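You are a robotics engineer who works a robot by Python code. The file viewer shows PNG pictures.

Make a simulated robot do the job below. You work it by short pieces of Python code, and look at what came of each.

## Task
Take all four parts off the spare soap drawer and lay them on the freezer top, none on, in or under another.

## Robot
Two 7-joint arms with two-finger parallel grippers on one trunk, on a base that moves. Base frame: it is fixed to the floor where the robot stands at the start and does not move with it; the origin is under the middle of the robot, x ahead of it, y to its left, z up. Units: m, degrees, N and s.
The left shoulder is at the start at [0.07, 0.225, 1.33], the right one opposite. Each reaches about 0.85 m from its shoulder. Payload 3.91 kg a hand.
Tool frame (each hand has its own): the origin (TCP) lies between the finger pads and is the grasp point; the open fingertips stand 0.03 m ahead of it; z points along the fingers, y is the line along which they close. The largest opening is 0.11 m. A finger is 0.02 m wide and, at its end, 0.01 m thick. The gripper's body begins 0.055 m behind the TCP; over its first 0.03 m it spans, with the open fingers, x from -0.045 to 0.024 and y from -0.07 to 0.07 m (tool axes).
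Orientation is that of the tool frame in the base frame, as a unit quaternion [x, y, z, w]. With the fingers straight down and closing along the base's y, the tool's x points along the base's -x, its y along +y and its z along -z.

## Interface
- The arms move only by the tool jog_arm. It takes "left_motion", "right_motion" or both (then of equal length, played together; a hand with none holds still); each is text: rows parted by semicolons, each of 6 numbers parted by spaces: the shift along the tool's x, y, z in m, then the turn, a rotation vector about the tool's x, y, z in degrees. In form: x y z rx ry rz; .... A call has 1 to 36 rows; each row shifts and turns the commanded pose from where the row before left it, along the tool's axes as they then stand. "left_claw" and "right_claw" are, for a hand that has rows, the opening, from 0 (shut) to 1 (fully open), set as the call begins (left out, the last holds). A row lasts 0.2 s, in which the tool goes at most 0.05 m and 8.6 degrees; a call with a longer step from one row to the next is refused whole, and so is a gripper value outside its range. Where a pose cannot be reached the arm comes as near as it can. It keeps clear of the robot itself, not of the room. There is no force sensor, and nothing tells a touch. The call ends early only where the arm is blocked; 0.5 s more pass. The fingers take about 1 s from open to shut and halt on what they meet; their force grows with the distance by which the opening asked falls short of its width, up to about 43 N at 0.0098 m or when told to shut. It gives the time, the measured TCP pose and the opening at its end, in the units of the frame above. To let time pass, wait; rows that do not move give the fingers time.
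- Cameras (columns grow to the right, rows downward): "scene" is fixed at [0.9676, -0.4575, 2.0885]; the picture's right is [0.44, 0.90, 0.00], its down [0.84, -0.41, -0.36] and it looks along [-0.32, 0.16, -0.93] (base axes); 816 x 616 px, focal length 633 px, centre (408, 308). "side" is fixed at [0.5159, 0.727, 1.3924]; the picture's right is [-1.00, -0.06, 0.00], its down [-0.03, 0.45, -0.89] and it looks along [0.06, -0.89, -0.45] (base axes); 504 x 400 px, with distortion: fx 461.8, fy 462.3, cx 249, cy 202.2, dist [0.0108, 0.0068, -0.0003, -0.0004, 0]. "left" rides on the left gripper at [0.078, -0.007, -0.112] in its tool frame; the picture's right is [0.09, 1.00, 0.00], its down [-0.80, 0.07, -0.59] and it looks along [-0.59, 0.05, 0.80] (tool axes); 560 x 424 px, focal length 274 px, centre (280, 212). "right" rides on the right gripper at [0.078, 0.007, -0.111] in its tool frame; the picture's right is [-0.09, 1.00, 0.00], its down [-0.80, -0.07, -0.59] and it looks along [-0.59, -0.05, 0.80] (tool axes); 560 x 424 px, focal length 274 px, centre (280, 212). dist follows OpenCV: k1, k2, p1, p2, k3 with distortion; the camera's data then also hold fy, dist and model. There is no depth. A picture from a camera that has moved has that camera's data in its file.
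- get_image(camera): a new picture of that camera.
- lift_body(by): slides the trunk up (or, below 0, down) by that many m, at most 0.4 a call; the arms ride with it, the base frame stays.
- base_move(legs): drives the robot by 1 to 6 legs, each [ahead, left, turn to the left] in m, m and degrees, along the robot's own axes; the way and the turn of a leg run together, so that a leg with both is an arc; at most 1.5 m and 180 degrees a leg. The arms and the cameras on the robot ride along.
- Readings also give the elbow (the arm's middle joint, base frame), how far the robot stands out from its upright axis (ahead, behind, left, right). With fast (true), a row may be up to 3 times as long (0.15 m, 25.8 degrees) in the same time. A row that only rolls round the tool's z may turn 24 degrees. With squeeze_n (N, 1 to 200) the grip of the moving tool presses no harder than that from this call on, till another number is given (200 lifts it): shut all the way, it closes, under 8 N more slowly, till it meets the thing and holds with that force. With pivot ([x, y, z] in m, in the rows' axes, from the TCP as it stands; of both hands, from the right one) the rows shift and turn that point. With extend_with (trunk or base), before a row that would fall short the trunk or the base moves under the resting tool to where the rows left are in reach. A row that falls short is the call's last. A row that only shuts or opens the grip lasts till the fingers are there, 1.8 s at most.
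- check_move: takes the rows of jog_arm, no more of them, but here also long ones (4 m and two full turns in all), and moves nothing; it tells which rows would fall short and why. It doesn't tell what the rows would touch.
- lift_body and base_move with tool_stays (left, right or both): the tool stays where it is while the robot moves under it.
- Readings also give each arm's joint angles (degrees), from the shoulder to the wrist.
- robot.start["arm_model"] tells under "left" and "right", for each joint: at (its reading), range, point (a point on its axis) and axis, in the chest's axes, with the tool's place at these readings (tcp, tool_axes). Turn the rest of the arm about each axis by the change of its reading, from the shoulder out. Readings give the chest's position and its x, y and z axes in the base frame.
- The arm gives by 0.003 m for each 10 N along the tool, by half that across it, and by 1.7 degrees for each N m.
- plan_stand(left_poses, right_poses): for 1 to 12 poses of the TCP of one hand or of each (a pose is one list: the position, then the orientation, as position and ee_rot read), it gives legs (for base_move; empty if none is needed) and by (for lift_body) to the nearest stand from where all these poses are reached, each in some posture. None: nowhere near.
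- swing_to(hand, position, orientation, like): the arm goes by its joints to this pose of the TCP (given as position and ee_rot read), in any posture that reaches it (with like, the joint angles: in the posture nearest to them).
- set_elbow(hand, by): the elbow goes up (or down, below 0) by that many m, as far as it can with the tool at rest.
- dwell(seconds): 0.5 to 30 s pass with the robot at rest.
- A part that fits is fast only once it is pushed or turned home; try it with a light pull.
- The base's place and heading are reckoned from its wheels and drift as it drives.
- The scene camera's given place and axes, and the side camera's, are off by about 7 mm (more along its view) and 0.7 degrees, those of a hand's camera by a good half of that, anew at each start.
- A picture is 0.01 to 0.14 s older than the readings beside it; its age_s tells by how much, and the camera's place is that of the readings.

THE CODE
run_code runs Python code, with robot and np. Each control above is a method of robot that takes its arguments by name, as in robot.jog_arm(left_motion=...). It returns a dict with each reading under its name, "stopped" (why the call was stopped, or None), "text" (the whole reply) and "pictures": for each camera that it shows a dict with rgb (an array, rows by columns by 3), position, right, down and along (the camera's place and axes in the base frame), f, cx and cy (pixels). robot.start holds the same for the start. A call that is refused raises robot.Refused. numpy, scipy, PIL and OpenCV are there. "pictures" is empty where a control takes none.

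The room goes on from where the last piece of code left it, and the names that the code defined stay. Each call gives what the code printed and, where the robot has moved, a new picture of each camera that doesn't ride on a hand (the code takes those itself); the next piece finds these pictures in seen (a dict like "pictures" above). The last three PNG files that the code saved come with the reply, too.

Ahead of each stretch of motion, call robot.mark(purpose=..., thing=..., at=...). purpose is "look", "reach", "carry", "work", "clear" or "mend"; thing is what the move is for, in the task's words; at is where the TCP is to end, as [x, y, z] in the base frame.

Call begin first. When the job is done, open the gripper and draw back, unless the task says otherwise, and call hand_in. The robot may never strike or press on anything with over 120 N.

Request:
begin()

```text
The code runs in /workdir/runs/start0.
time: 0.0
left_position: [0.558, 0.2865, 1.188]
left_ee_rot: [-0.001, 1.0, 0.0, -0.001]
left_width: 0.11
left_joint angles: [125.0, 37.2, -124.6, 79.3, -83.8, 28.7, 125.2]
left_elbow: [0.2798, 0.392, 1.4641]
right_position: [0.4567, -0.1706, 1.1978]
right_ee_rot: [0.0, 1.0, -0.001, -0.001]
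right_width: 0.1096
right_joint angles: [-40.7, 146.2, 52.5, 109.7, -70.7, 34.7, 158.4]
right_elbow: [0.2487, -0.3795, 1.5162]
trunk travel left (down, up): [-0.825, 0.115]
robot x, y, heading: [0.0013, 0.0021, 0.3]
stands out: [0.609, 0.265, 0.474, 0.455]
chest position: [0.0051, 0.001, 1.3313]
chest axes: [[1.0, 0.0, -0.0044], [0.0, 1.0, -0.0004], [0.0044, 0.0004, 1.0]]
at 0 s; pictures: scene, side
```

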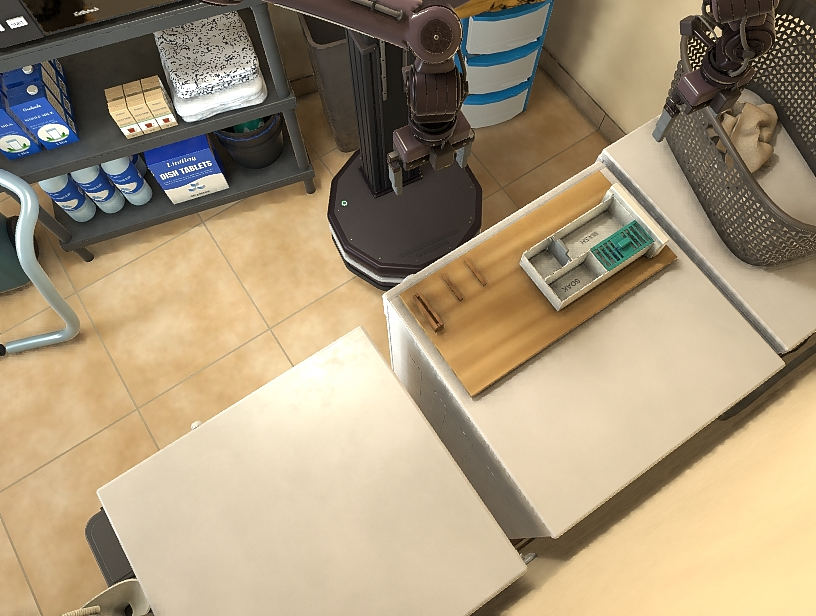

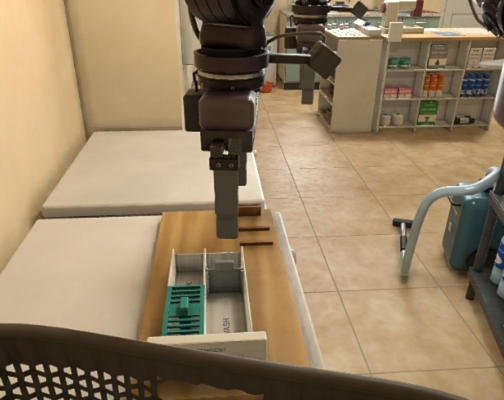

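```python
from PIL import Image
import json
print(robot.start.keys())
print(robot.start['arm_model'])
P={}
for c in ['scene','side','left','right']:
    r=robot.get_image(camera=c); P[c]=r['pictures'][c]
    print(c,{k:v for k,v in P[c].items() if k!='rgb'})
Image.fromarray(P['scene']['rgb']).crop((380,150,720,410)).resize((1360,1040),Image.LANCZOS).save('a.png')
Image.fromarray(P['side']['rgb']).crop((130,190,330,380)).resize((1200,1140),Image.LANCZOS).save('b.png')
Image.fromarray(np.hstack([P['left']['rgb'],P['right']['rgb']])).resize((1680,636),Image.LANCZOS).save('c.png')
```

```text
dict_keys(['stopped', 'text', 'time', 'left_position', 'left_ee_rot', 'left_width', 'left_joint angles', 'left_elbow', 'right_position', 'right_ee_rot', 'right_width', 'right_joint angles', 'right_elbow', 'trunk travel left (down, up)', 'robot x, y, heading', 'stands out', 'chest position', 'chest axes', 'pictures', 'arm_model'])
{'left': {'at': [125.02, 37.2, -124.65, 79.26, -83.78, 28.73, 125.22], 'range': [[-66.0, 170.0], [-23.0, 147.0], [-147.0, 147.0], [2.0, 144.0], [-84.0, 84.0], [-115.0, 115.0], [-172.0, 172.0]], 'point': [[0.0642, 0.1545, 0.0005], [0.0642, 0.2245, 0.0006], [0.1227, 0.2789, 0.042], [0.2739, 0.3928, 0.1351], [0.5242, 0.2557, 0.1196], [0.5455, 0.2852, 0.054], [0.5459, 0.2852, -0.001]], 'axis': [[0.0, -1.0, -0.0004], [-0.5775, -0.0003, 0.8164], [-0.6503, -0.6045, -0.4602], [0.1944, 0.4531, -0.87], [-0.502, -0.716, -0.4851], [-0.8167, 0.577, -0.0064], [-0.0081, -0.0004, 1.0]], 'slides': [False, False, False, False, False, False, False], 'tcp': [0.547, 0.2853, -0.136], 'tool_axes': [[-1.0, 0.0003, -0.0081], [0.0003, 1.0, 0.0004], [0.0081, 0.0004, -1.0]]}, 'right': {'at': [-40.71, 146.16, 52.54, 109.66, -70.7, 34.74, 158.43], 'range': [[-66.0, 170.0], [-23.0, 147.0],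 [-147.0, 147.0], [2.0, 144.0], [-84.0, 84.0], [-115.0, 115.0], [-172.0, 172.0]], 'point': [[0.0642, -0.1555, 0.0004], [0.0642, -0.2255, 0.0004], [0.1127, -0.2756, 0.0573], [0.2409, -0.3794, 0.1888], [0.4055, -0.1551, 0.1241], [0.4457, -0.1708, 0.0628], [0.4462, -0.1708, 0.0078]], 'axis': [[0.0, -1.0, -0.0004], [-0.7609, -0.0002, 0.6489], [0.539, -0.5571, 0.6318], [-0.3842, 0.5049, 0.773], [0.7597, -0.3028, 0.5754], [0.3681, 0.9298, 0.0033], [0.0076, 0.0005, -1.0]], 'slides': [False, False, False, False, False, False, False], 'tcp': [0.4472, -0.1707, -0.1272], 'tool_axes': [[-1.0, 0.0005, -0.0076], [0.0005, 1.0, 0.0006], [0.0076, 0.0005, -1.0]]}}
scene {'position': array([ 0.9676, -0.4575,  2.0885]), 'right': array([0.4389, 0.8985, 0.    ]), 'down': array([ 0.8396, -0.4102, -0.3561]), 'along': array([-0.32  ,  0.1563, -0.9344]), 'f': 632.6, 'cx': 408.0, 'cy': 308.0, 'age_s': 0.089}
side {'position': array([0.5159, 0.727 , 1.3924]), 'right': array([-0.998, -0.064,  0.   ]), 'down': array([-0.029 ,  0.4516, -0.8917]), 'along': array([ 0.0571, -0.8899, -0.4526]), 'f': 461.8, 'cx': 249.0, 'cy': 202.2, 'fy': 462.3, 'dist': array([ 0.0108,  0.0068, -0.0003, -0.0004,  0.    ]), 'model': 'radial', 'age_s': 0.102}
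left {'position': array([0.4795, 0.2794, 1.3004]), 'right': array([-8.810e-02,  9.961e-01,  5.000e-04]), 'down': array([0.8016, 0.0705, 0.5938]), 'along': array([ 0.5914,  0.0528, -0.8047]), 'f': 273.5, 'cx': 280.0, 'cy': 212.0, 'age_s': 0.092}
right {'position': array([ 0.3796, -0.1637,  1.3103]), 'right': array([ 9.01e-02,  9.96e-01, -8.00e-04]), 'down': array([ 0.8014, -0.072 ,  0.5939]), 'along': array([ 0.5914, -0.0541, -0.8046]), 'f': 273.5, 'cx': 280.0, 'cy': 212.0, 'age_s': 0.107}
at 0 s; pictures: a.png, b.png, c.png
```

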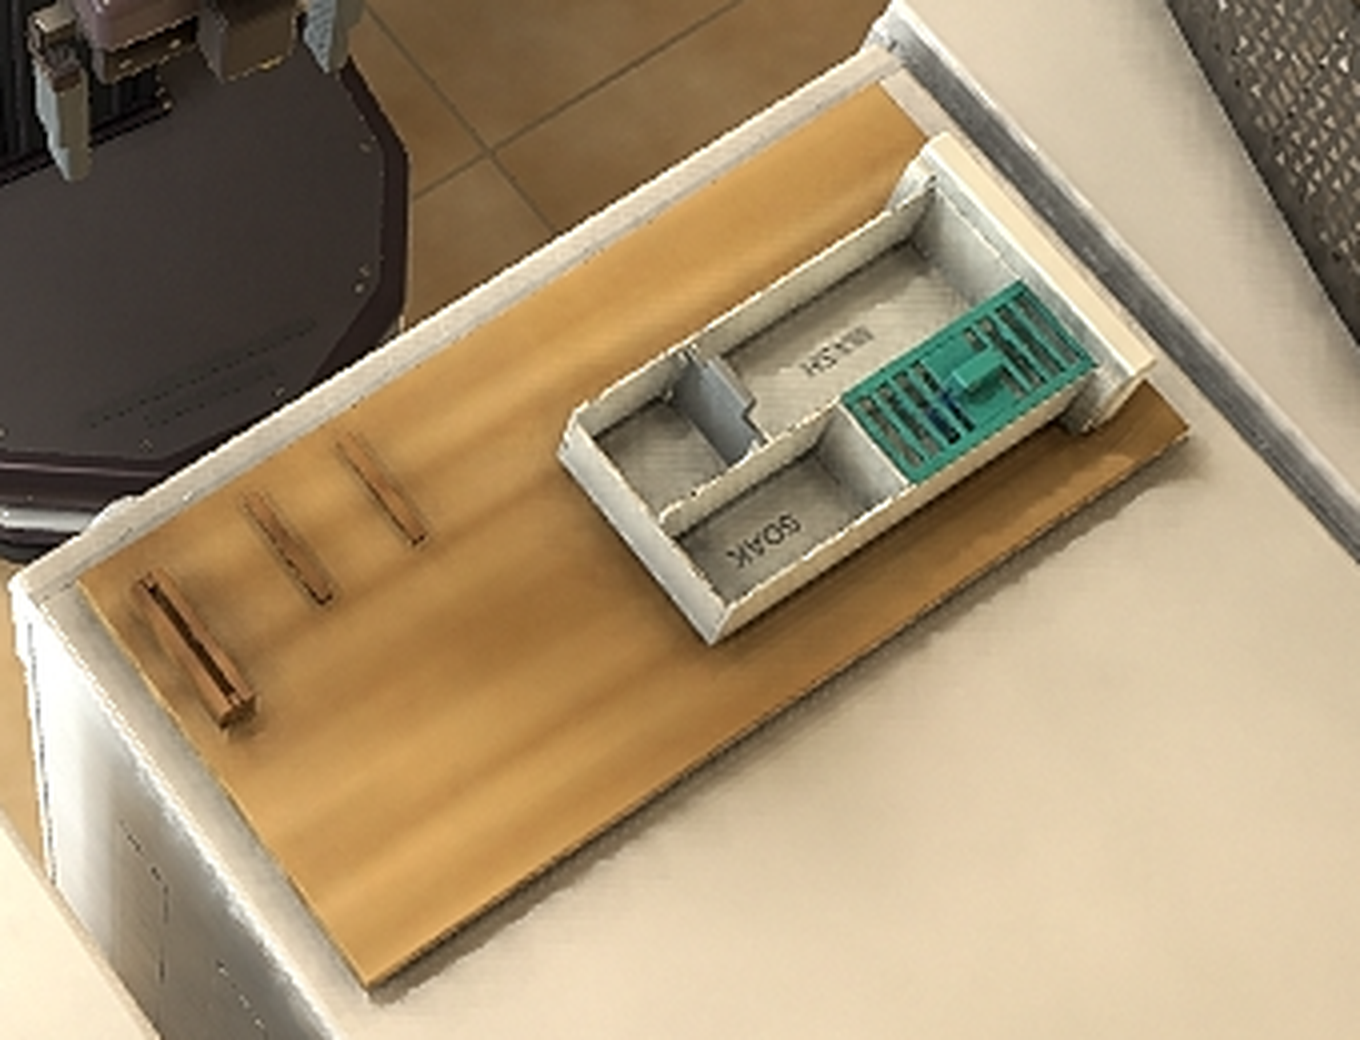

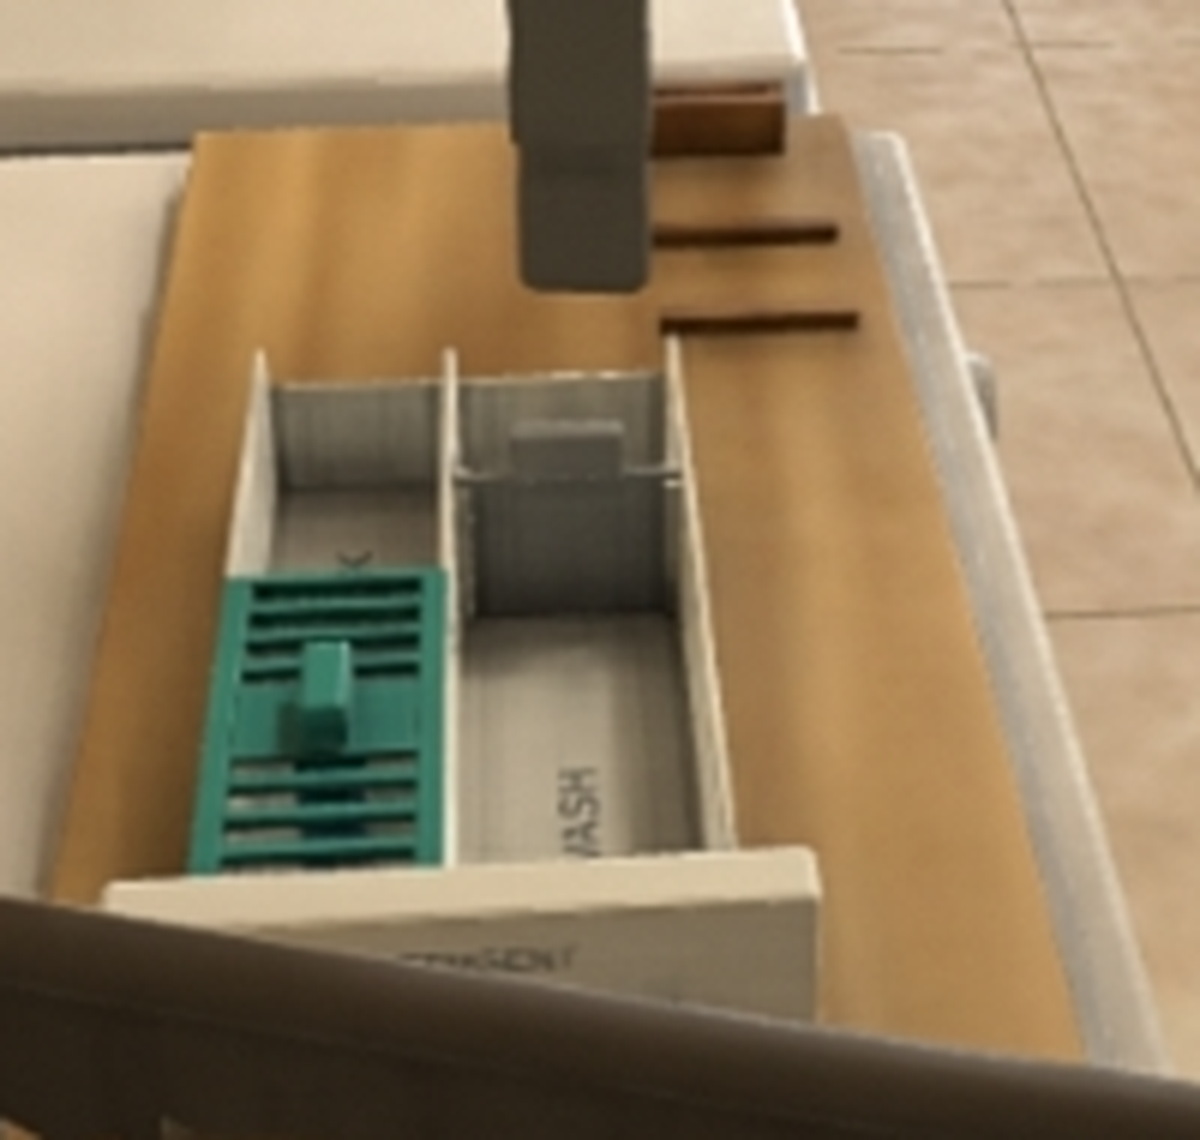

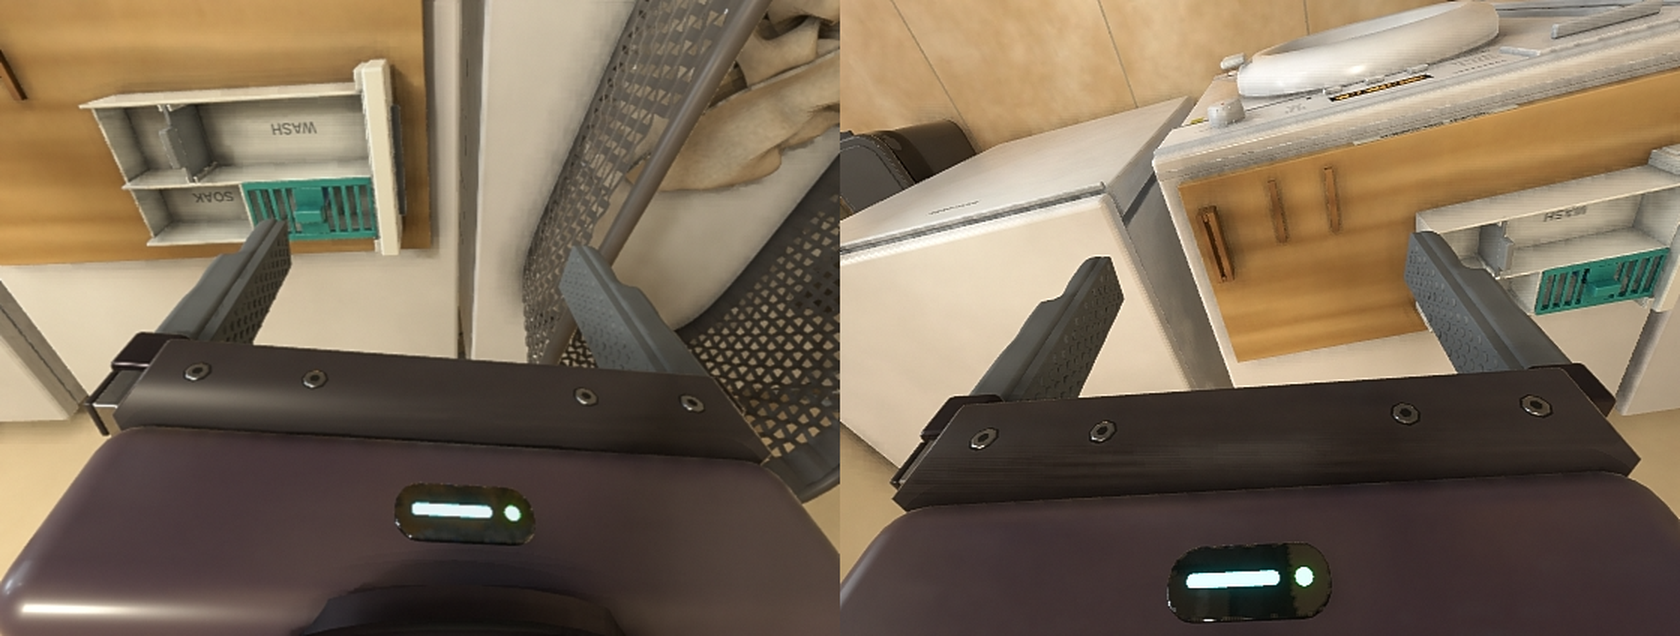

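```python
def crop(p,box,s,name):
    im=Image.fromarray(p['rgb']).crop(box); im.resize((int(im.width*s),int(im.height*s)),Image.BICUBIC).save(name)
crop(P['left'],(40,25,300,185),6,'a.png')
crop(P['right'],(0,0,560,260),3,'b.png')
crop(P['scene'],(570,170,690,290),10,'c.png')
```

```text
at 0 s; pictures: a.png, b.png, c.png
```

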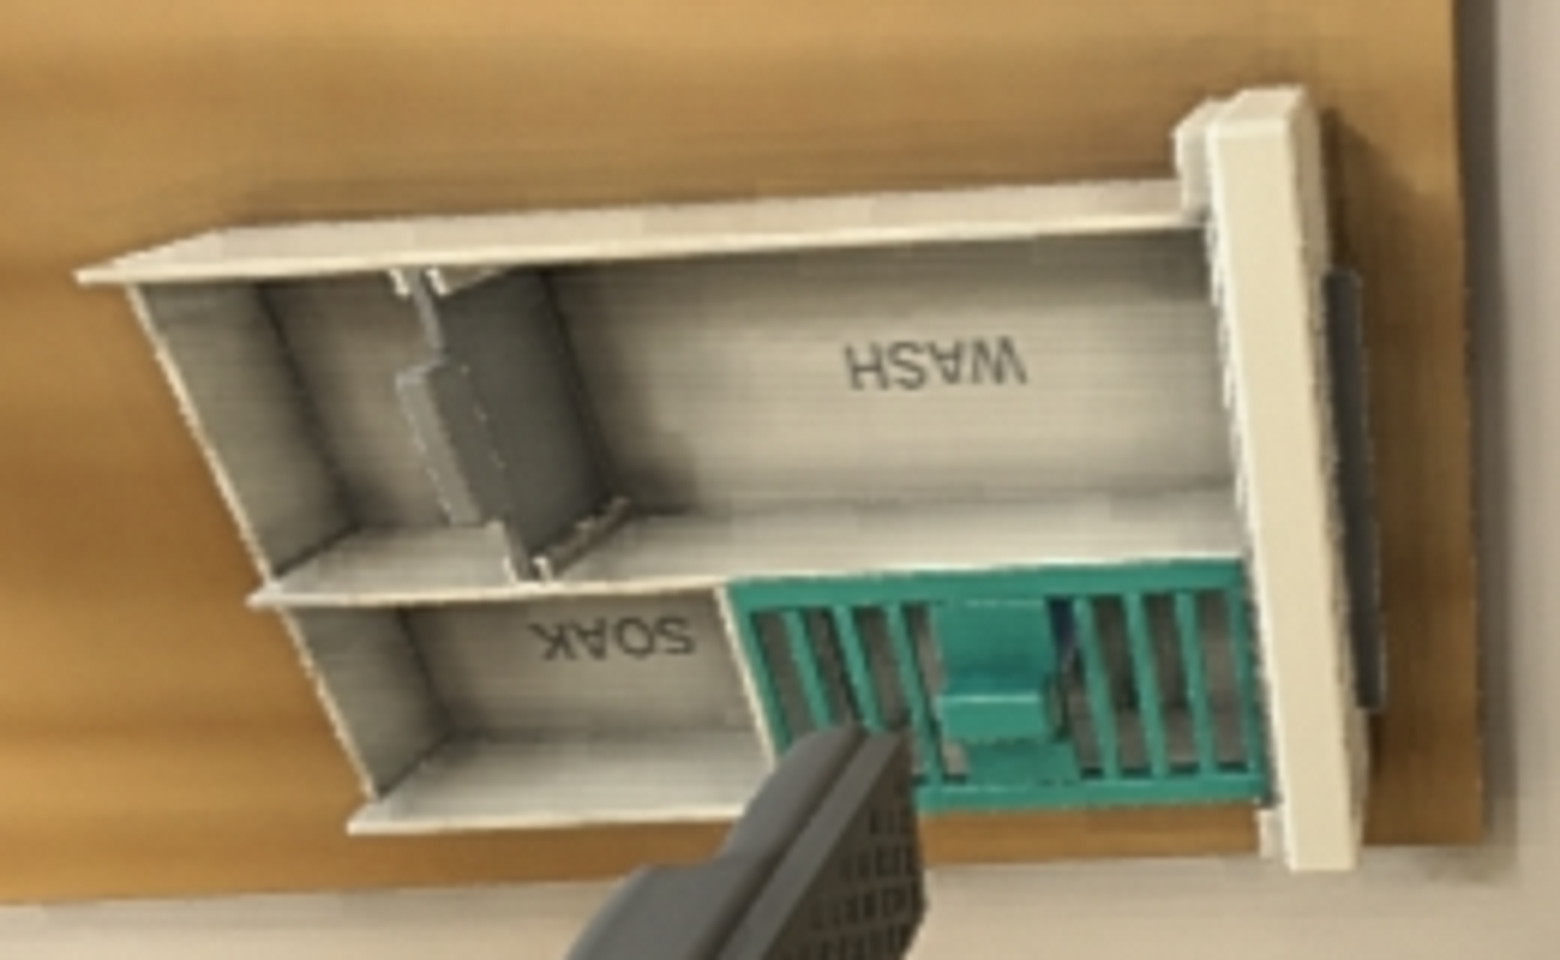

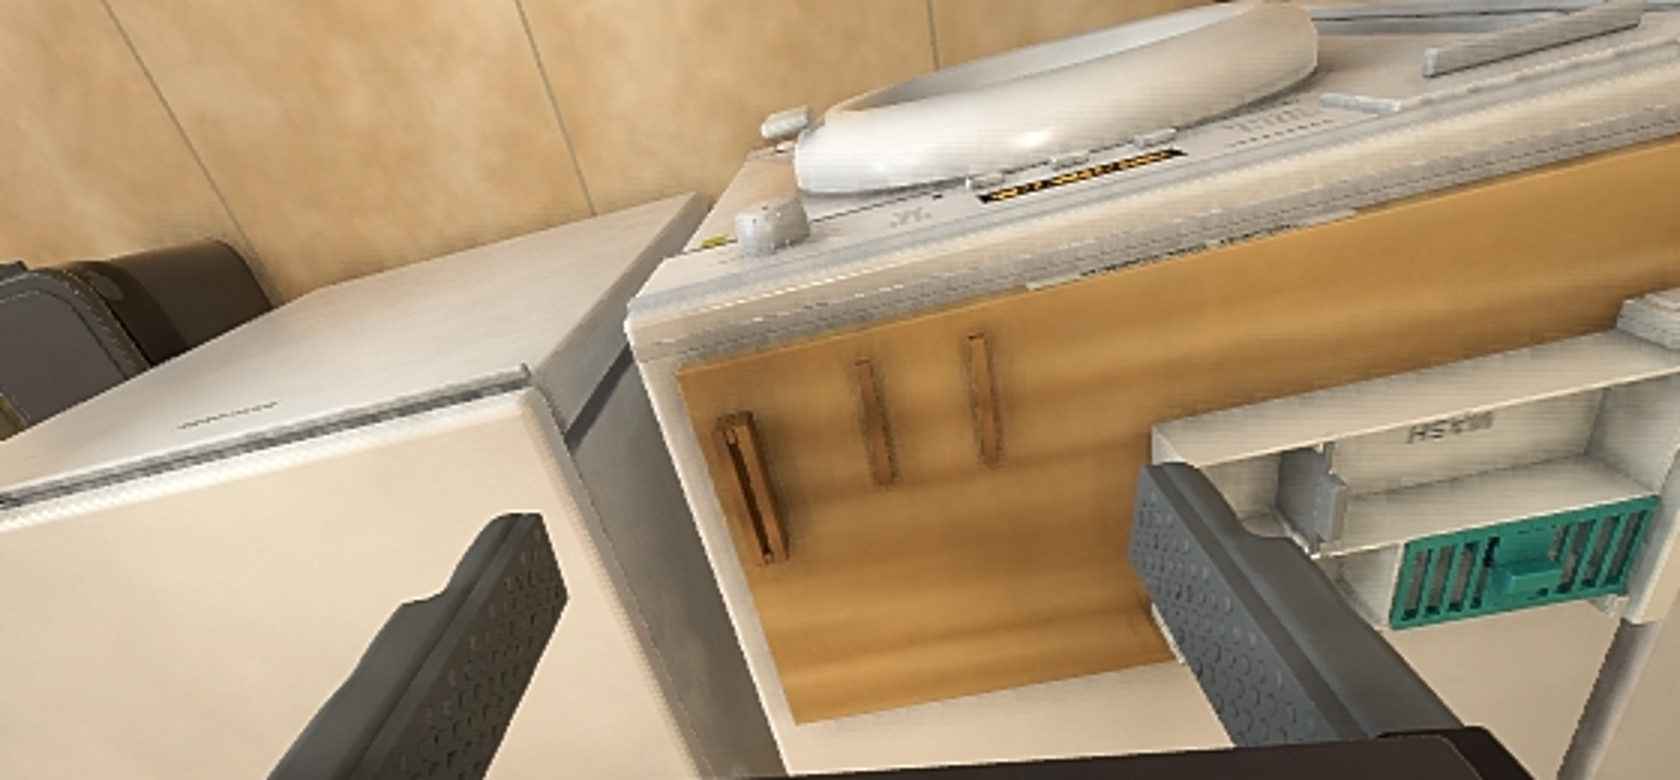

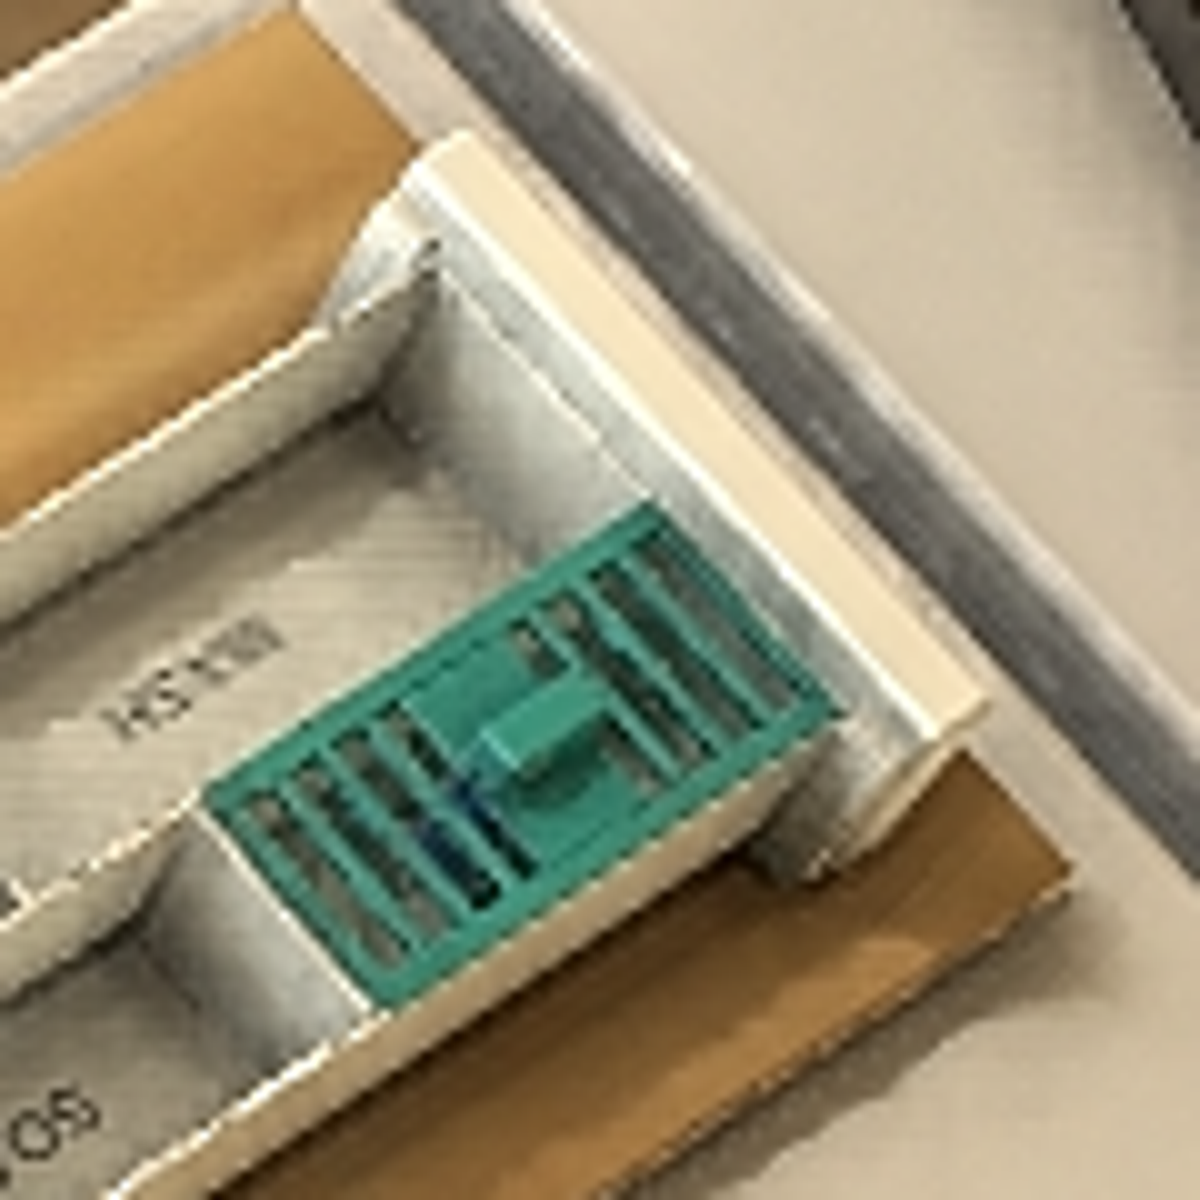

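```python
import cv2
from scipy.spatial.transform import Rotation as Rot
from scipy.optimize import least_squares
def ray(p,uv):
    x=(uv[0]-p['cx'])/p['f']; y=(uv[1]-p['cy'])/p.get('fy',p['f'])
    if 'dist' in p:
        x,y=cv2.undistortPoints(np.array([[[x,y]]],float),np.eye(3),np.array(p['dist'],float))[0,0]
    d=x*np.array(p['right'])+y*np.array(p['down'])+np.array(p['along'])
    return np.array(p['position']),d/np.linalg.norm(d)
def proj(p,X):
    v=np.array(X,float)-p['position']; z=v@p['along']; x=v@p['right']/z; y=v@p['down']/z
    if 'dist' in p:
        k1,k2,p1,p2,k3=p['dist']; r2=x*x+y*y; s=1+k1*r2+k2*r2*r2
        x,y=x*s+2*p1*x*y+p2*(r2+2*x*x), y*s+p1*(r2+2*y*y)+2*p2*x*y
    return np.array([p['cx']+p['f']*x,p['cy']+p.get('fy',p['f'])*y]).T
def tri(obs):
    A=np.zeros((3,3));b=np.zeros(3)
    for p,uv in obs:
        o,d=ray(p,uv);M=np.eye(3)-np.outer(d,d);A+=M;b+=M@o
    X=np.linalg.solve(A,b)
    return X,[np.round(proj(p,X)-uv,1) for p,uv in obs]
def onz(p,uv,z):
    o,d=ray(p,uv); return o+d*(z-o[2])/d[2]
def Z(off,s): return lambda u,v:(off[0]+u/s,off[1]+v/s)
sc=Z((380,150),4); sd=Z((130,190),6); lf=Z((40,25),6); rt=Z((0,0),3); sc2=Z((570,170),10)
pts={
'rear_near':dict(scene=sc(578,410),side=sd(672,338),left=lf(78,275)),
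'rear_mid':dict(scene=sc(662,514),side=sd(450,349),left=lf(250,600)),
'rear_far':dict(scene=sc(727,605),side=sd(261,351),left=lf(349,828)),
'gr_rn':dict(scene=sc2(200,800),side=sd(444,570),left=lf(725,582),right=rt(1406,541)),
'gr_rf':dict(scene=sc2(388,1012),side=sd(226,578),right=rt(1391,630)),
'gr_fn':dict(scene=sc2(655,500),right=rt(1657,495)),
'pan_on':dict(scene=sc2(468,130),side=sd(820,890),left=lf(1290,120)),
'pan_in':dict(scene=sc2(418,162),side=sd(812,848),left=lf(1210,125)),
'pan_of':dict(scene=sc2(990,700),left=lf(1357,868)),
'pan_if':dict(scene=sc2(940,735),side=sd(108,884),left=lf(1288,870)),
'b_nr':dict(scene=sc(78,580),side=sd(840,115),right=rt(678,373)),
'b_fr':dict(scene=sc(368,985),side=sd(196,132),right=rt(797,724)),
'b_fl':dict(scene=sc(1188,430),left=lf(1482,842)),
'frz_nl':dict(scene=(360,327),side=sd(800,60),right=rt(530,398)),
}
for k,o in pts.items():
    X,e=tri([(P[c],uv) for c,uv in o.items()]); print(k,X.round(4),e)
crop(P['right'],(30,100,150,170),10,'a.png')
crop(P['side'],(20,110,320,260),5,'b.png')
crop(P['scene'],(60,300,580,616),3,'c.png')
```

```text
rear_near [0.5685 0.0034 0.9288] [array([1.3, 0.7]), array([3.7, 1.8]), array([-2.6,  4.2])]
rear_mid [0.6361 0.0134 0.927 ] [array([1.4, 0.6]), array([3.7, 2.4]), array([-2.9,  4.1])]
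rear_far [0.6935 0.018  0.9267] [array([1.9, 0.9]), array([4. , 2.5]), array([-3. ,  3.5])]
gr_rn [0.6229 0.1227 0.9273] [array([-0.,  2.]), array([3.3, 2.2]), array([-3.5,  4.6]), array([ 4. , -1.6])]
gr_rf [0.6824 0.1286 0.9319] [array([0.2, 2.7]), array([ 2.6, -0.6]), array([2.7, 0.2])]
gr_fn [0.6057 0.2382 0.9325] [array([-1.4,  1.9]), array([ 4.4, -0.4])]
pan_on [0.517  0.252  0.9435] [array([1.1, 0.1]), array([3.9, 1.2]), array([-2.3,  3.8])]
pan_in [0.5192 0.2378 0.9433] [array([0.9, 0.3]), array([3.9, 0.8]), array([-1.6,  3.8])]
pan_of [0.6722 0.2766 0.9354] [array([-0.5, -0.1]), array([0.4, 0.4])]
pan_if [0.6773 0.2593 0.9416] [array([-0. ,  0.4]), array([4.6, 1.7]), array([-0.1,  4.2])]
b_nr [ 0.5219 -0.2603  0.8746] [array([-0.4,  2. ]), array([ 2.7, -0.5]), array([2.4, 2. ])]
b_fr [ 0.7765 -0.2263  0.876 ] [array([-0.3,  2.5]), array([ 2.5, -0.3]), array([2.1, 0.7])]
b_fl [0.6968 0.3119 0.8666] [array([-0.5, -0.1]), array([0.4, 0.4])]
frz_nl [ 0.5397 -0.3584  0.8472] [array([0.4, 1.3]), array([3.1, 0.4]), array([0.8, 3.4])]
at 0 s; pictures: a.png, b.png, c.png
```

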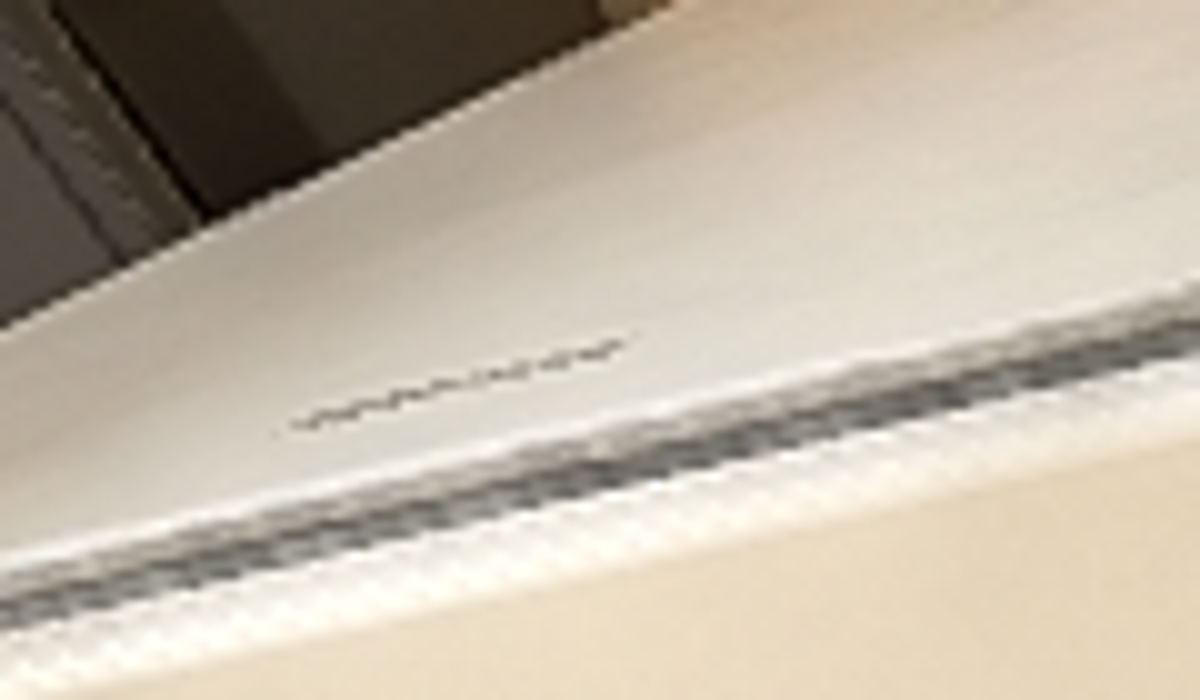

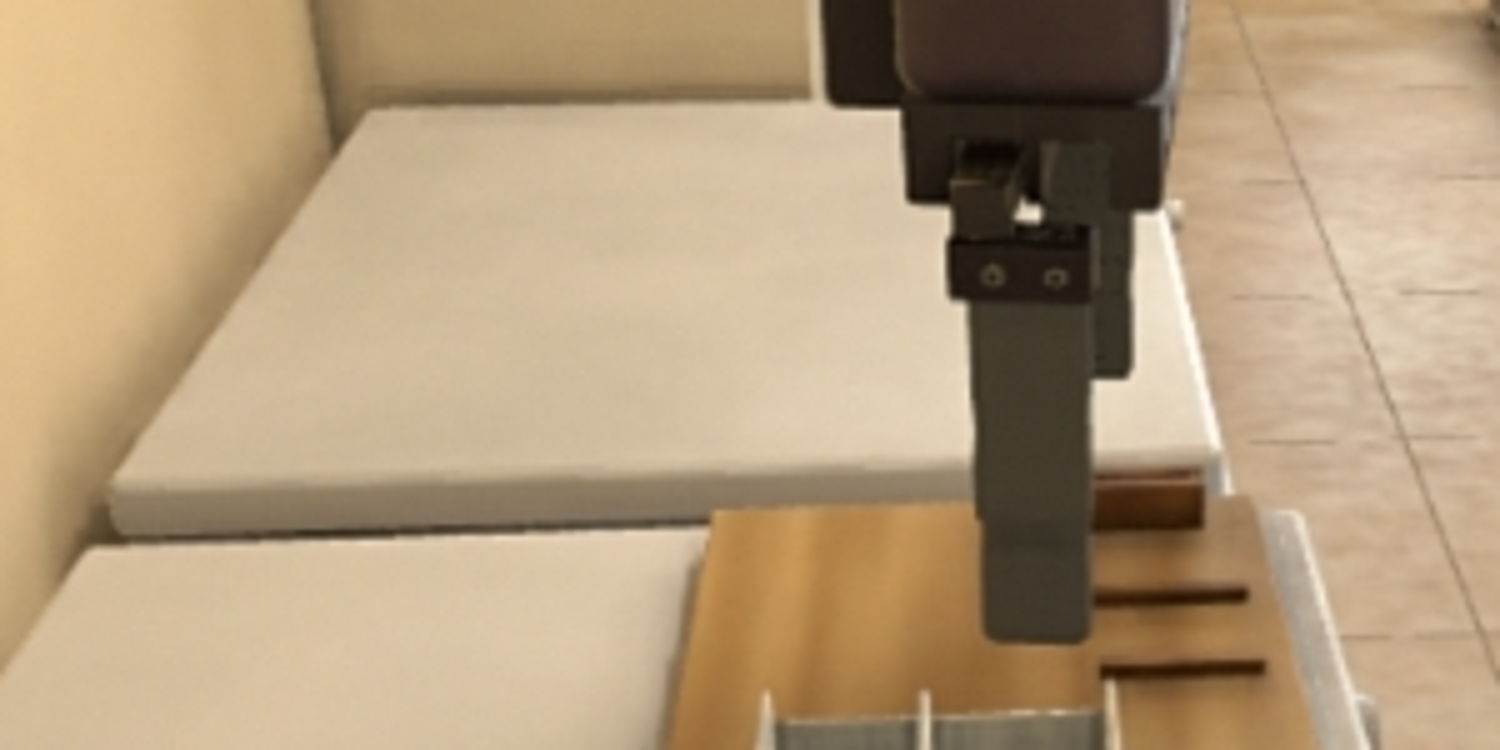

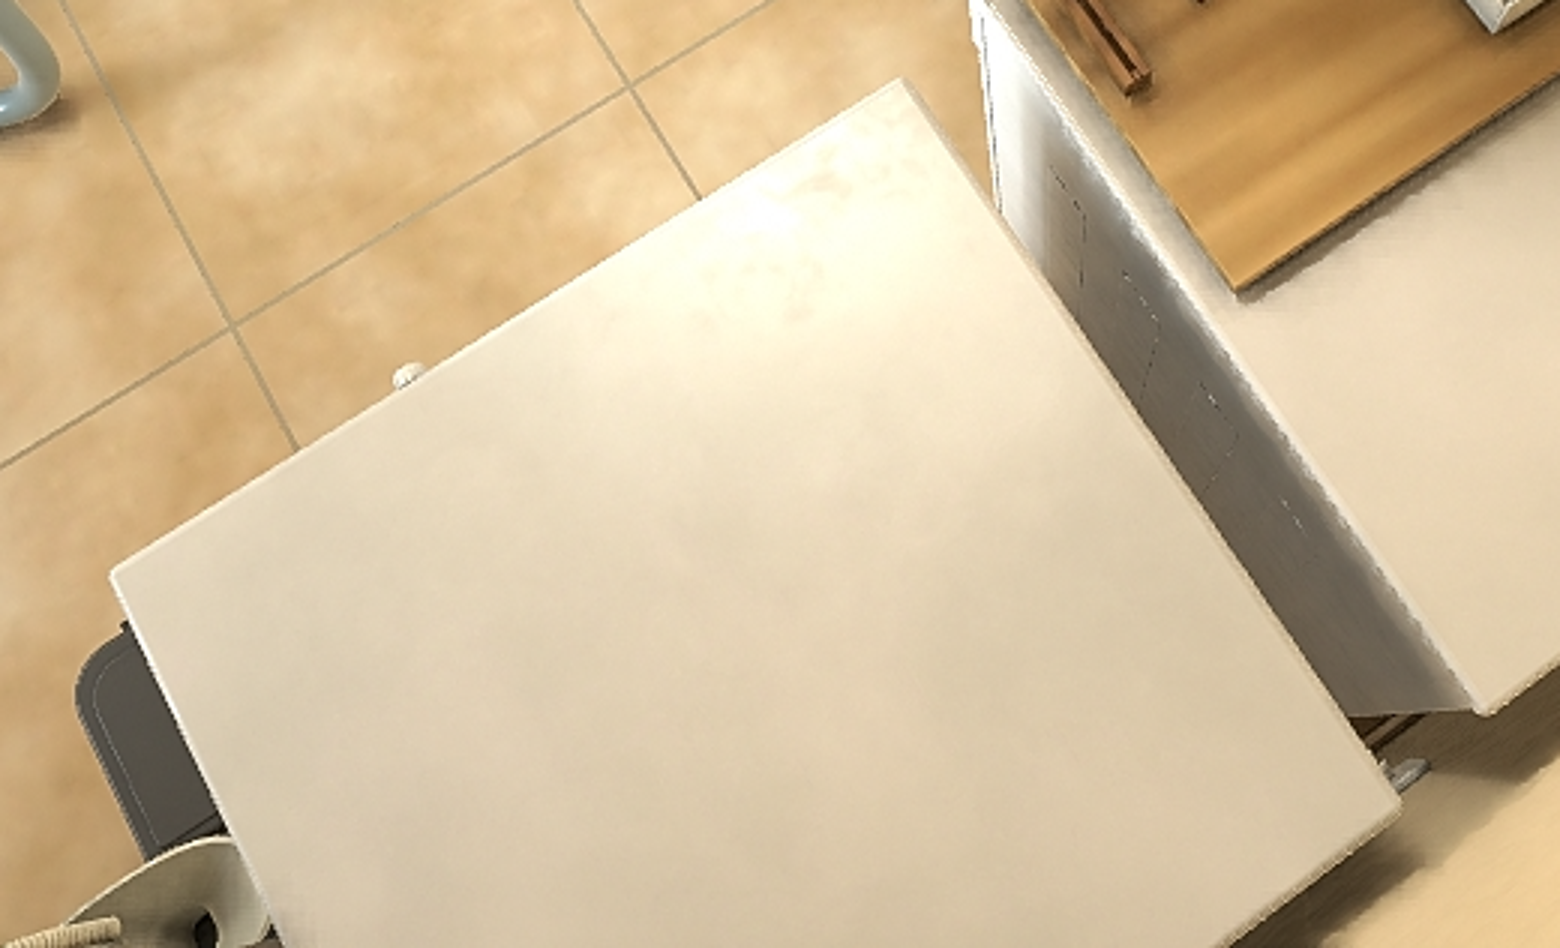

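```python
from PIL import ImageDraw
def avg(c,n=6):
    ps=[robot.get_image(camera=c)['pictures'][c] for _ in range(n)]
    p=dict(ps[0]); p['rgb']=np.mean([q['rgb'].astype(float) for q in ps],0).round().astype(np.uint8); return p
def gcrop(p,box,s,name=None,step=10,marks=(),lines=(),gamma=1.0):
    a=p['rgb']
    if gamma!=1: a=(255*(a/255.)**gamma).astype(np.uint8)
    im=Image.fromarray(a).crop(box); im=im.resize((int(im.width*s),int(im.height*s)),Image.BICUBIC)
    d=ImageDraw.Draw(im)
    for u in range((box[0]//step+1)*step,box[2],step):
        d.line([((u-box[0])*s,0),((u-box[0])*s,8)],fill=(255,0,0)); d.text(((u-box[0])*s+2,8),str(u),fill=(255,0,0))
    for v in range((box[1]//step+1)*step,box[3],step):
        d.line([(0,(v-box[1])*s),(8,(v-box[1])*s)],fill=(255,0,0)); d.text((10,(v-box[1])*s-5),str(v),fill=(255,0,0))
    f=lambda X:tuple((proj(p,X)-box[:2])*s)
    for X in marks:
        u,v=f(X); d.ellipse([u-3,v-3,u+3,v+3],outline=(255,0,255))
    for A,B in lines: d.line([f(A),f(B)],fill=(255,0,0))
    if name: im.save(name)
    return im
for c in P: P[c]=avg(c)
gcrop(P['scene'],(510,175,690,320),8,'a.png')
gcrop(P['side'],(140,235,280,365),10,'b.png',gamma=0.7)
gcrop(P['right'],(370,85,560,225),8,'c.png')
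```

```text
at 0 s; pictures: a.png, b.png, c.png
```

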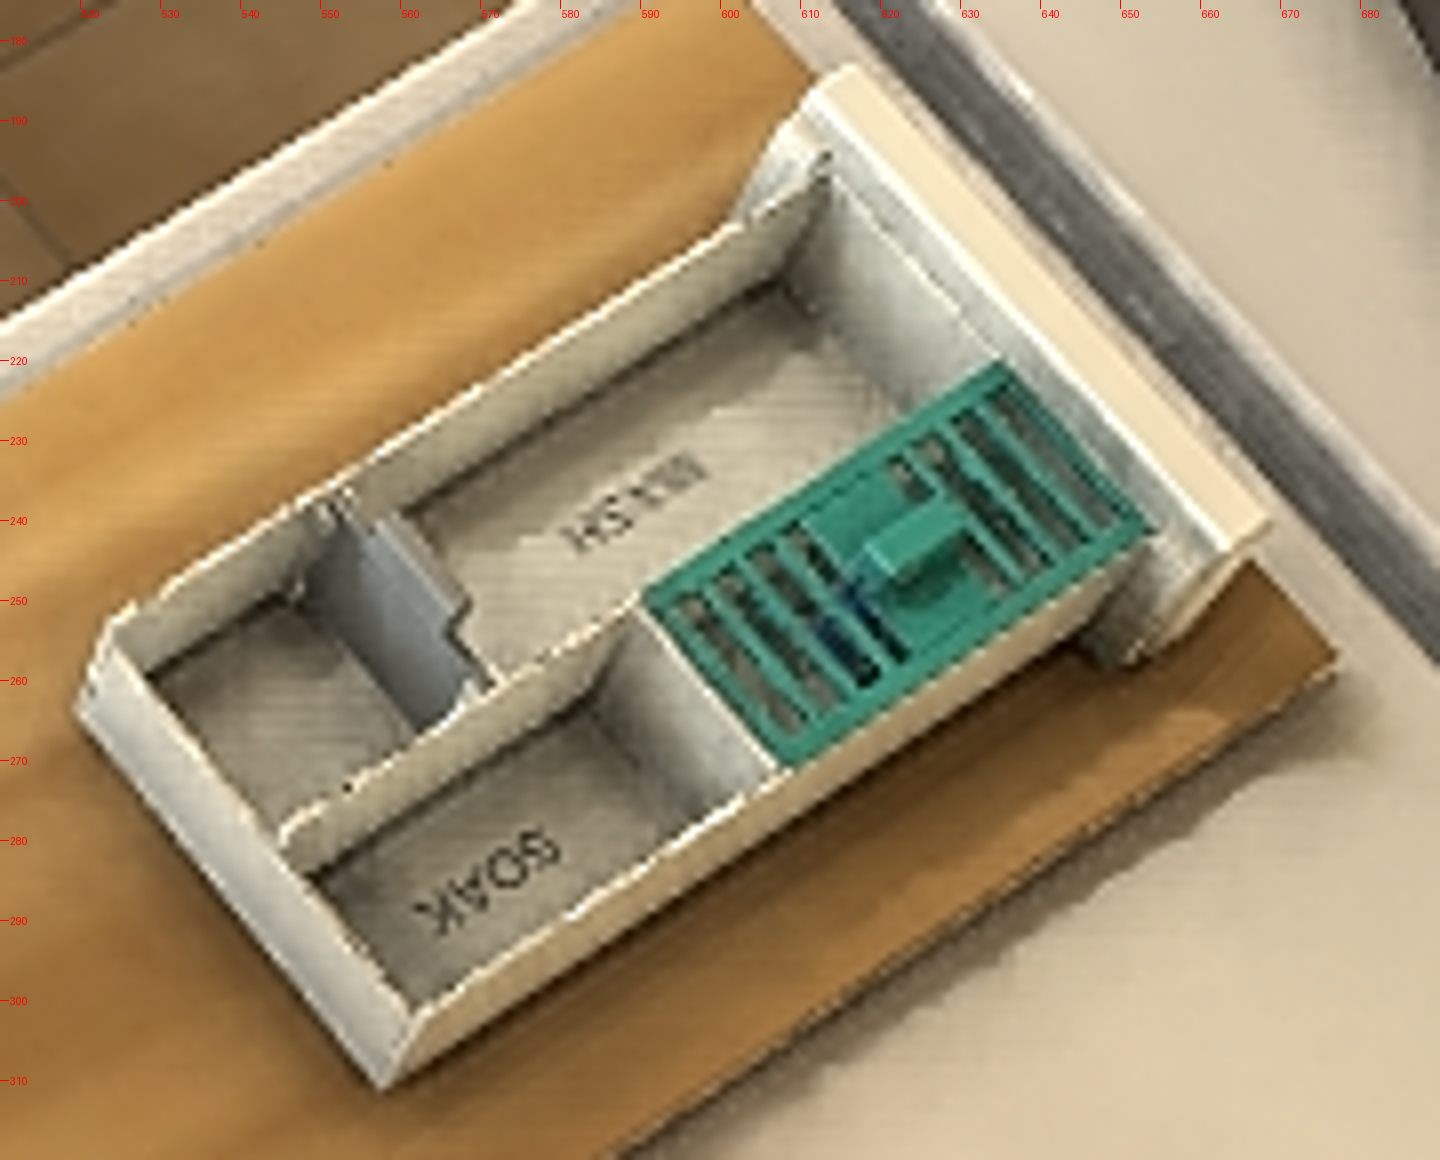

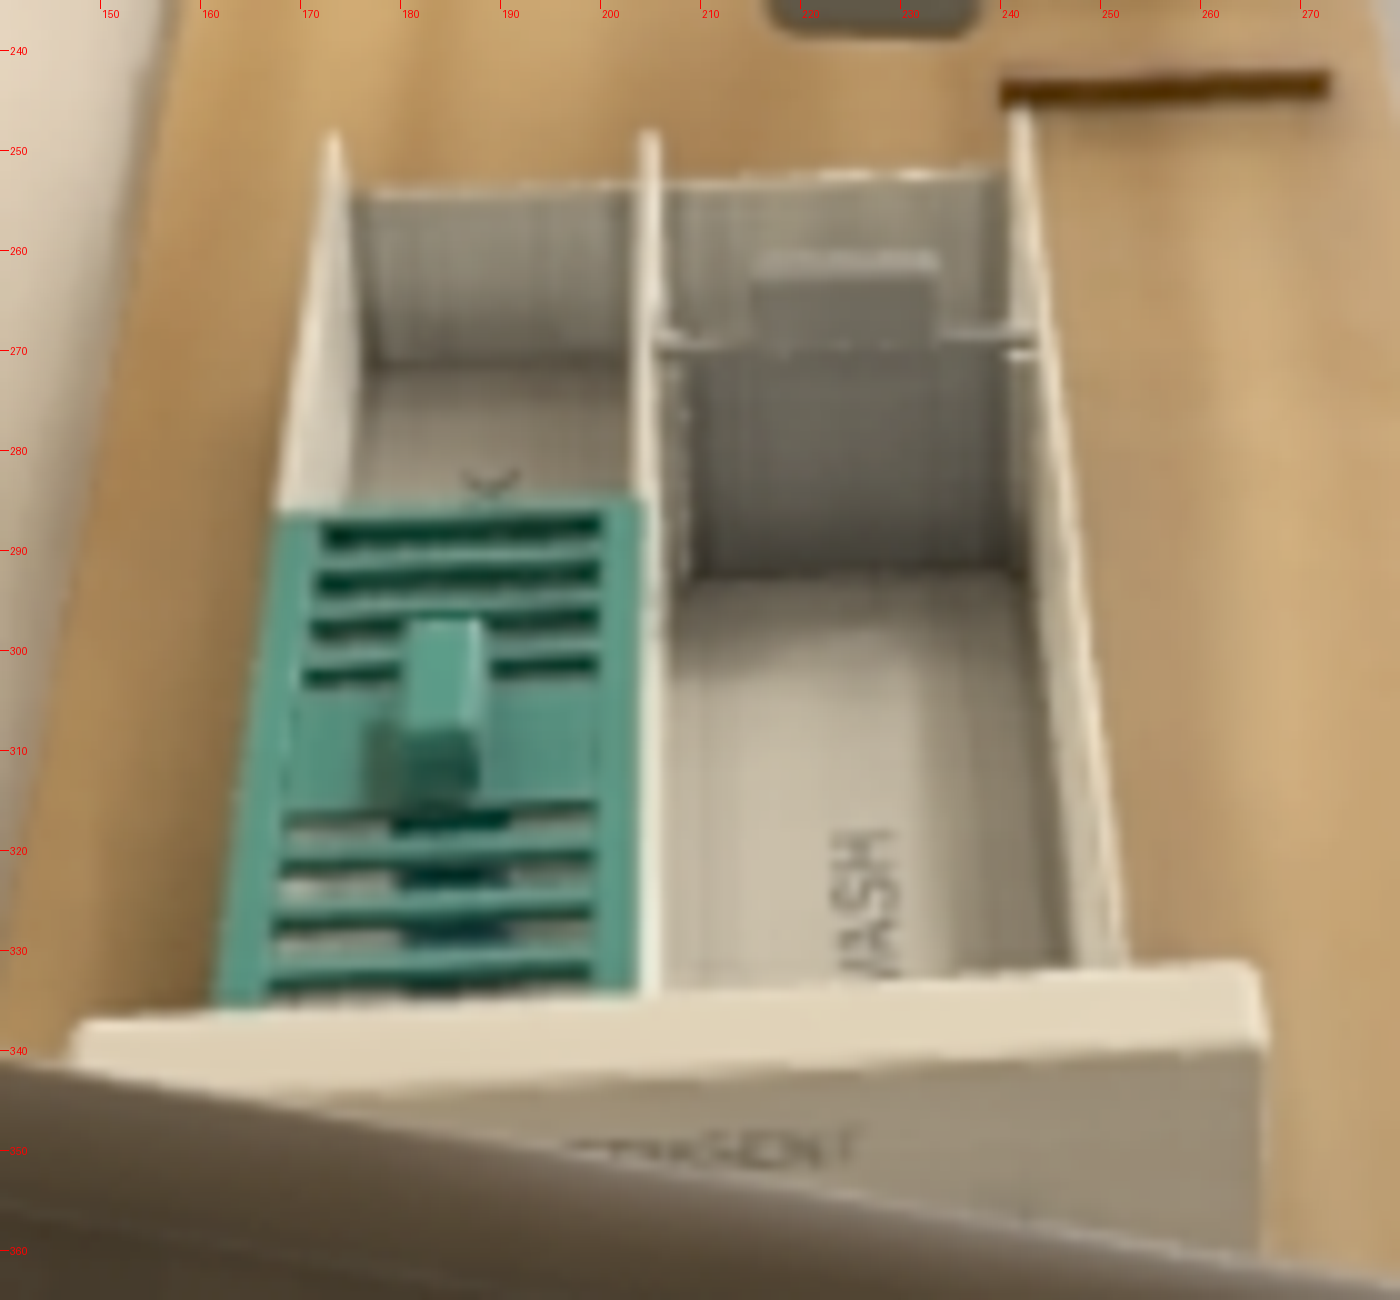

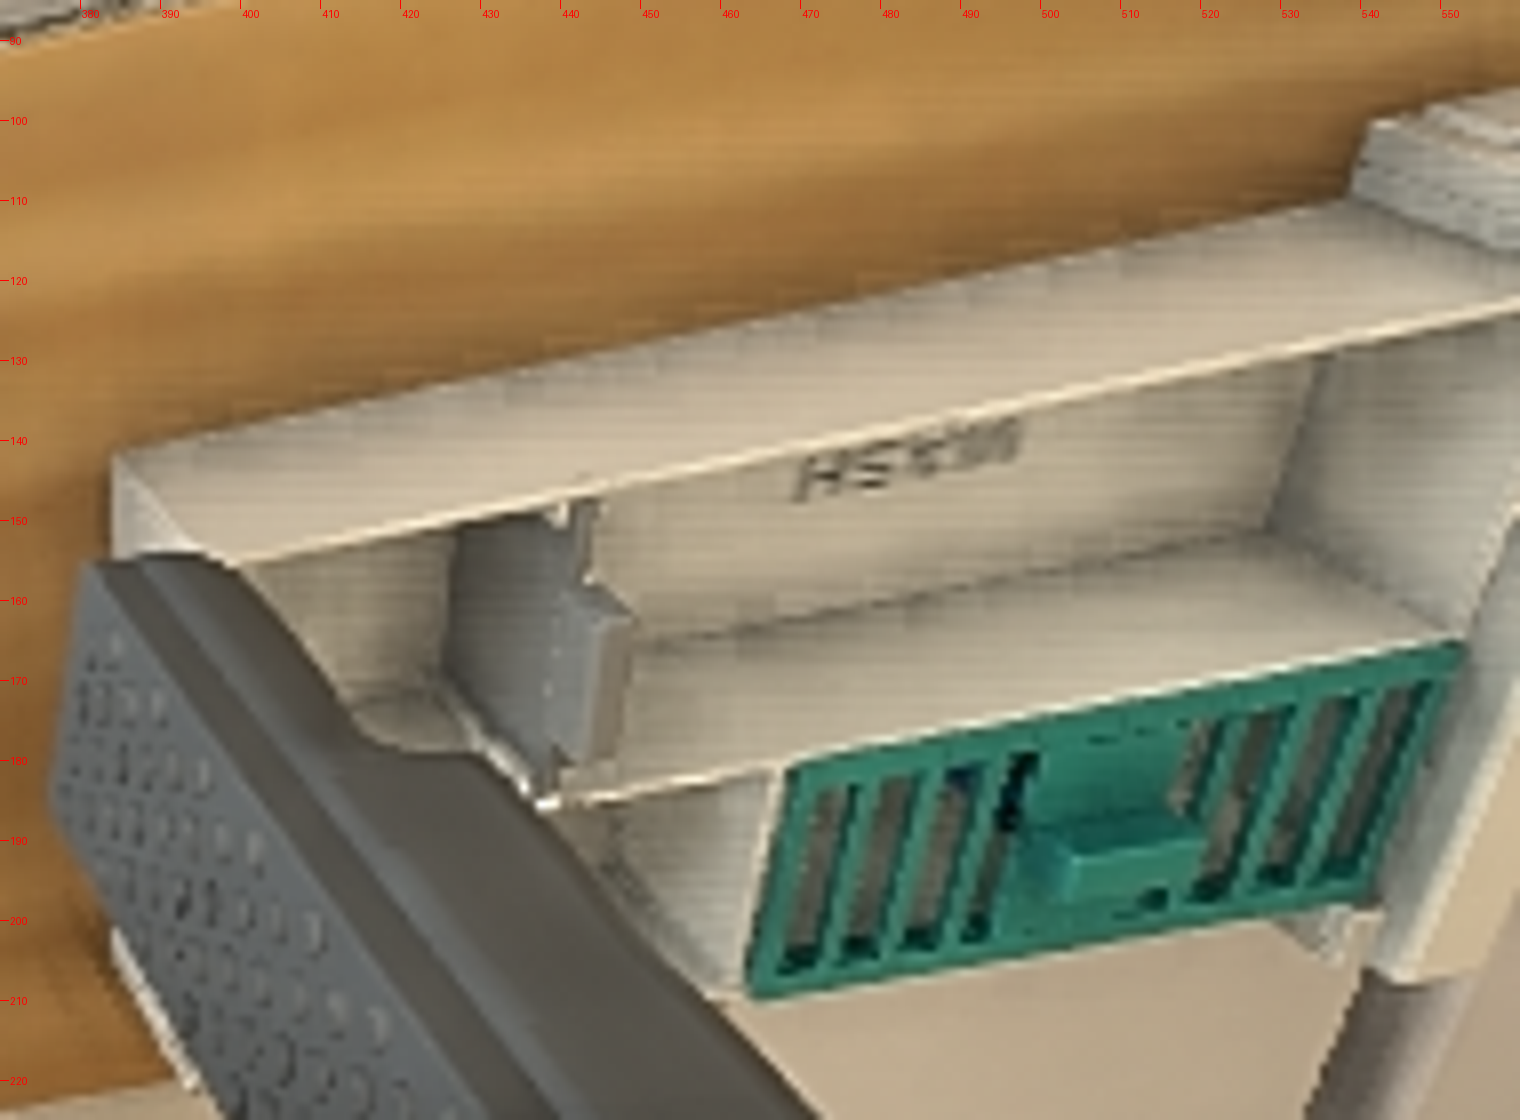

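```python
gcrop(P['left'],(45,30,285,180),7,'a.png',gamma=0.8)
S0=robot.start
def TR(r,h): return np.array(r[h+'_position'],float),Rot.from_quat(r[h+'_ee_rot']).as_matrix()
def tips(r,h,w=None):
    p,R=TR(r,h); w=r[h+'_width'] if w is None else w
    return [p+R@np.array([x,s*w/2,0.03]) for s in(-1,1) for x in (-.01,.01)]
ims=[gcrop(P[h],b,8,marks=tips(S0,h),gamma=0.7) for h in('left','right') for b in((140,135,220,215),(355,135,435,215))]
o=Image.new('RGB',(1280,1280))
for i,im in enumerate(ims): o.paste(im,(640*(i%2),640*(i//2)))
o.save('b.png')
ims=[gcrop(P['side'],(195,180,275,260),8,marks=tips(S0,'left'),gamma=.7),gcrop(P['side'],(270,50,350,130),8,marks=tips(S0,'right'),gamma=.7),gcrop(P['scene'],(640,80,720,160),8,marks=tips(S0,'left'),gamma=.7),gcrop(P['scene'],(390,130,470,210),8,marks=tips(S0,'right'),gamma=.7)]
o=Image.new('RGB',(1280,1280))
for i,im in enumerate(ims): o.paste(im,(640*(i%2),640*(i//2)))
o.save('c.png')
```

```text
at 0 s; pictures: a.png, b.png, c.png
```

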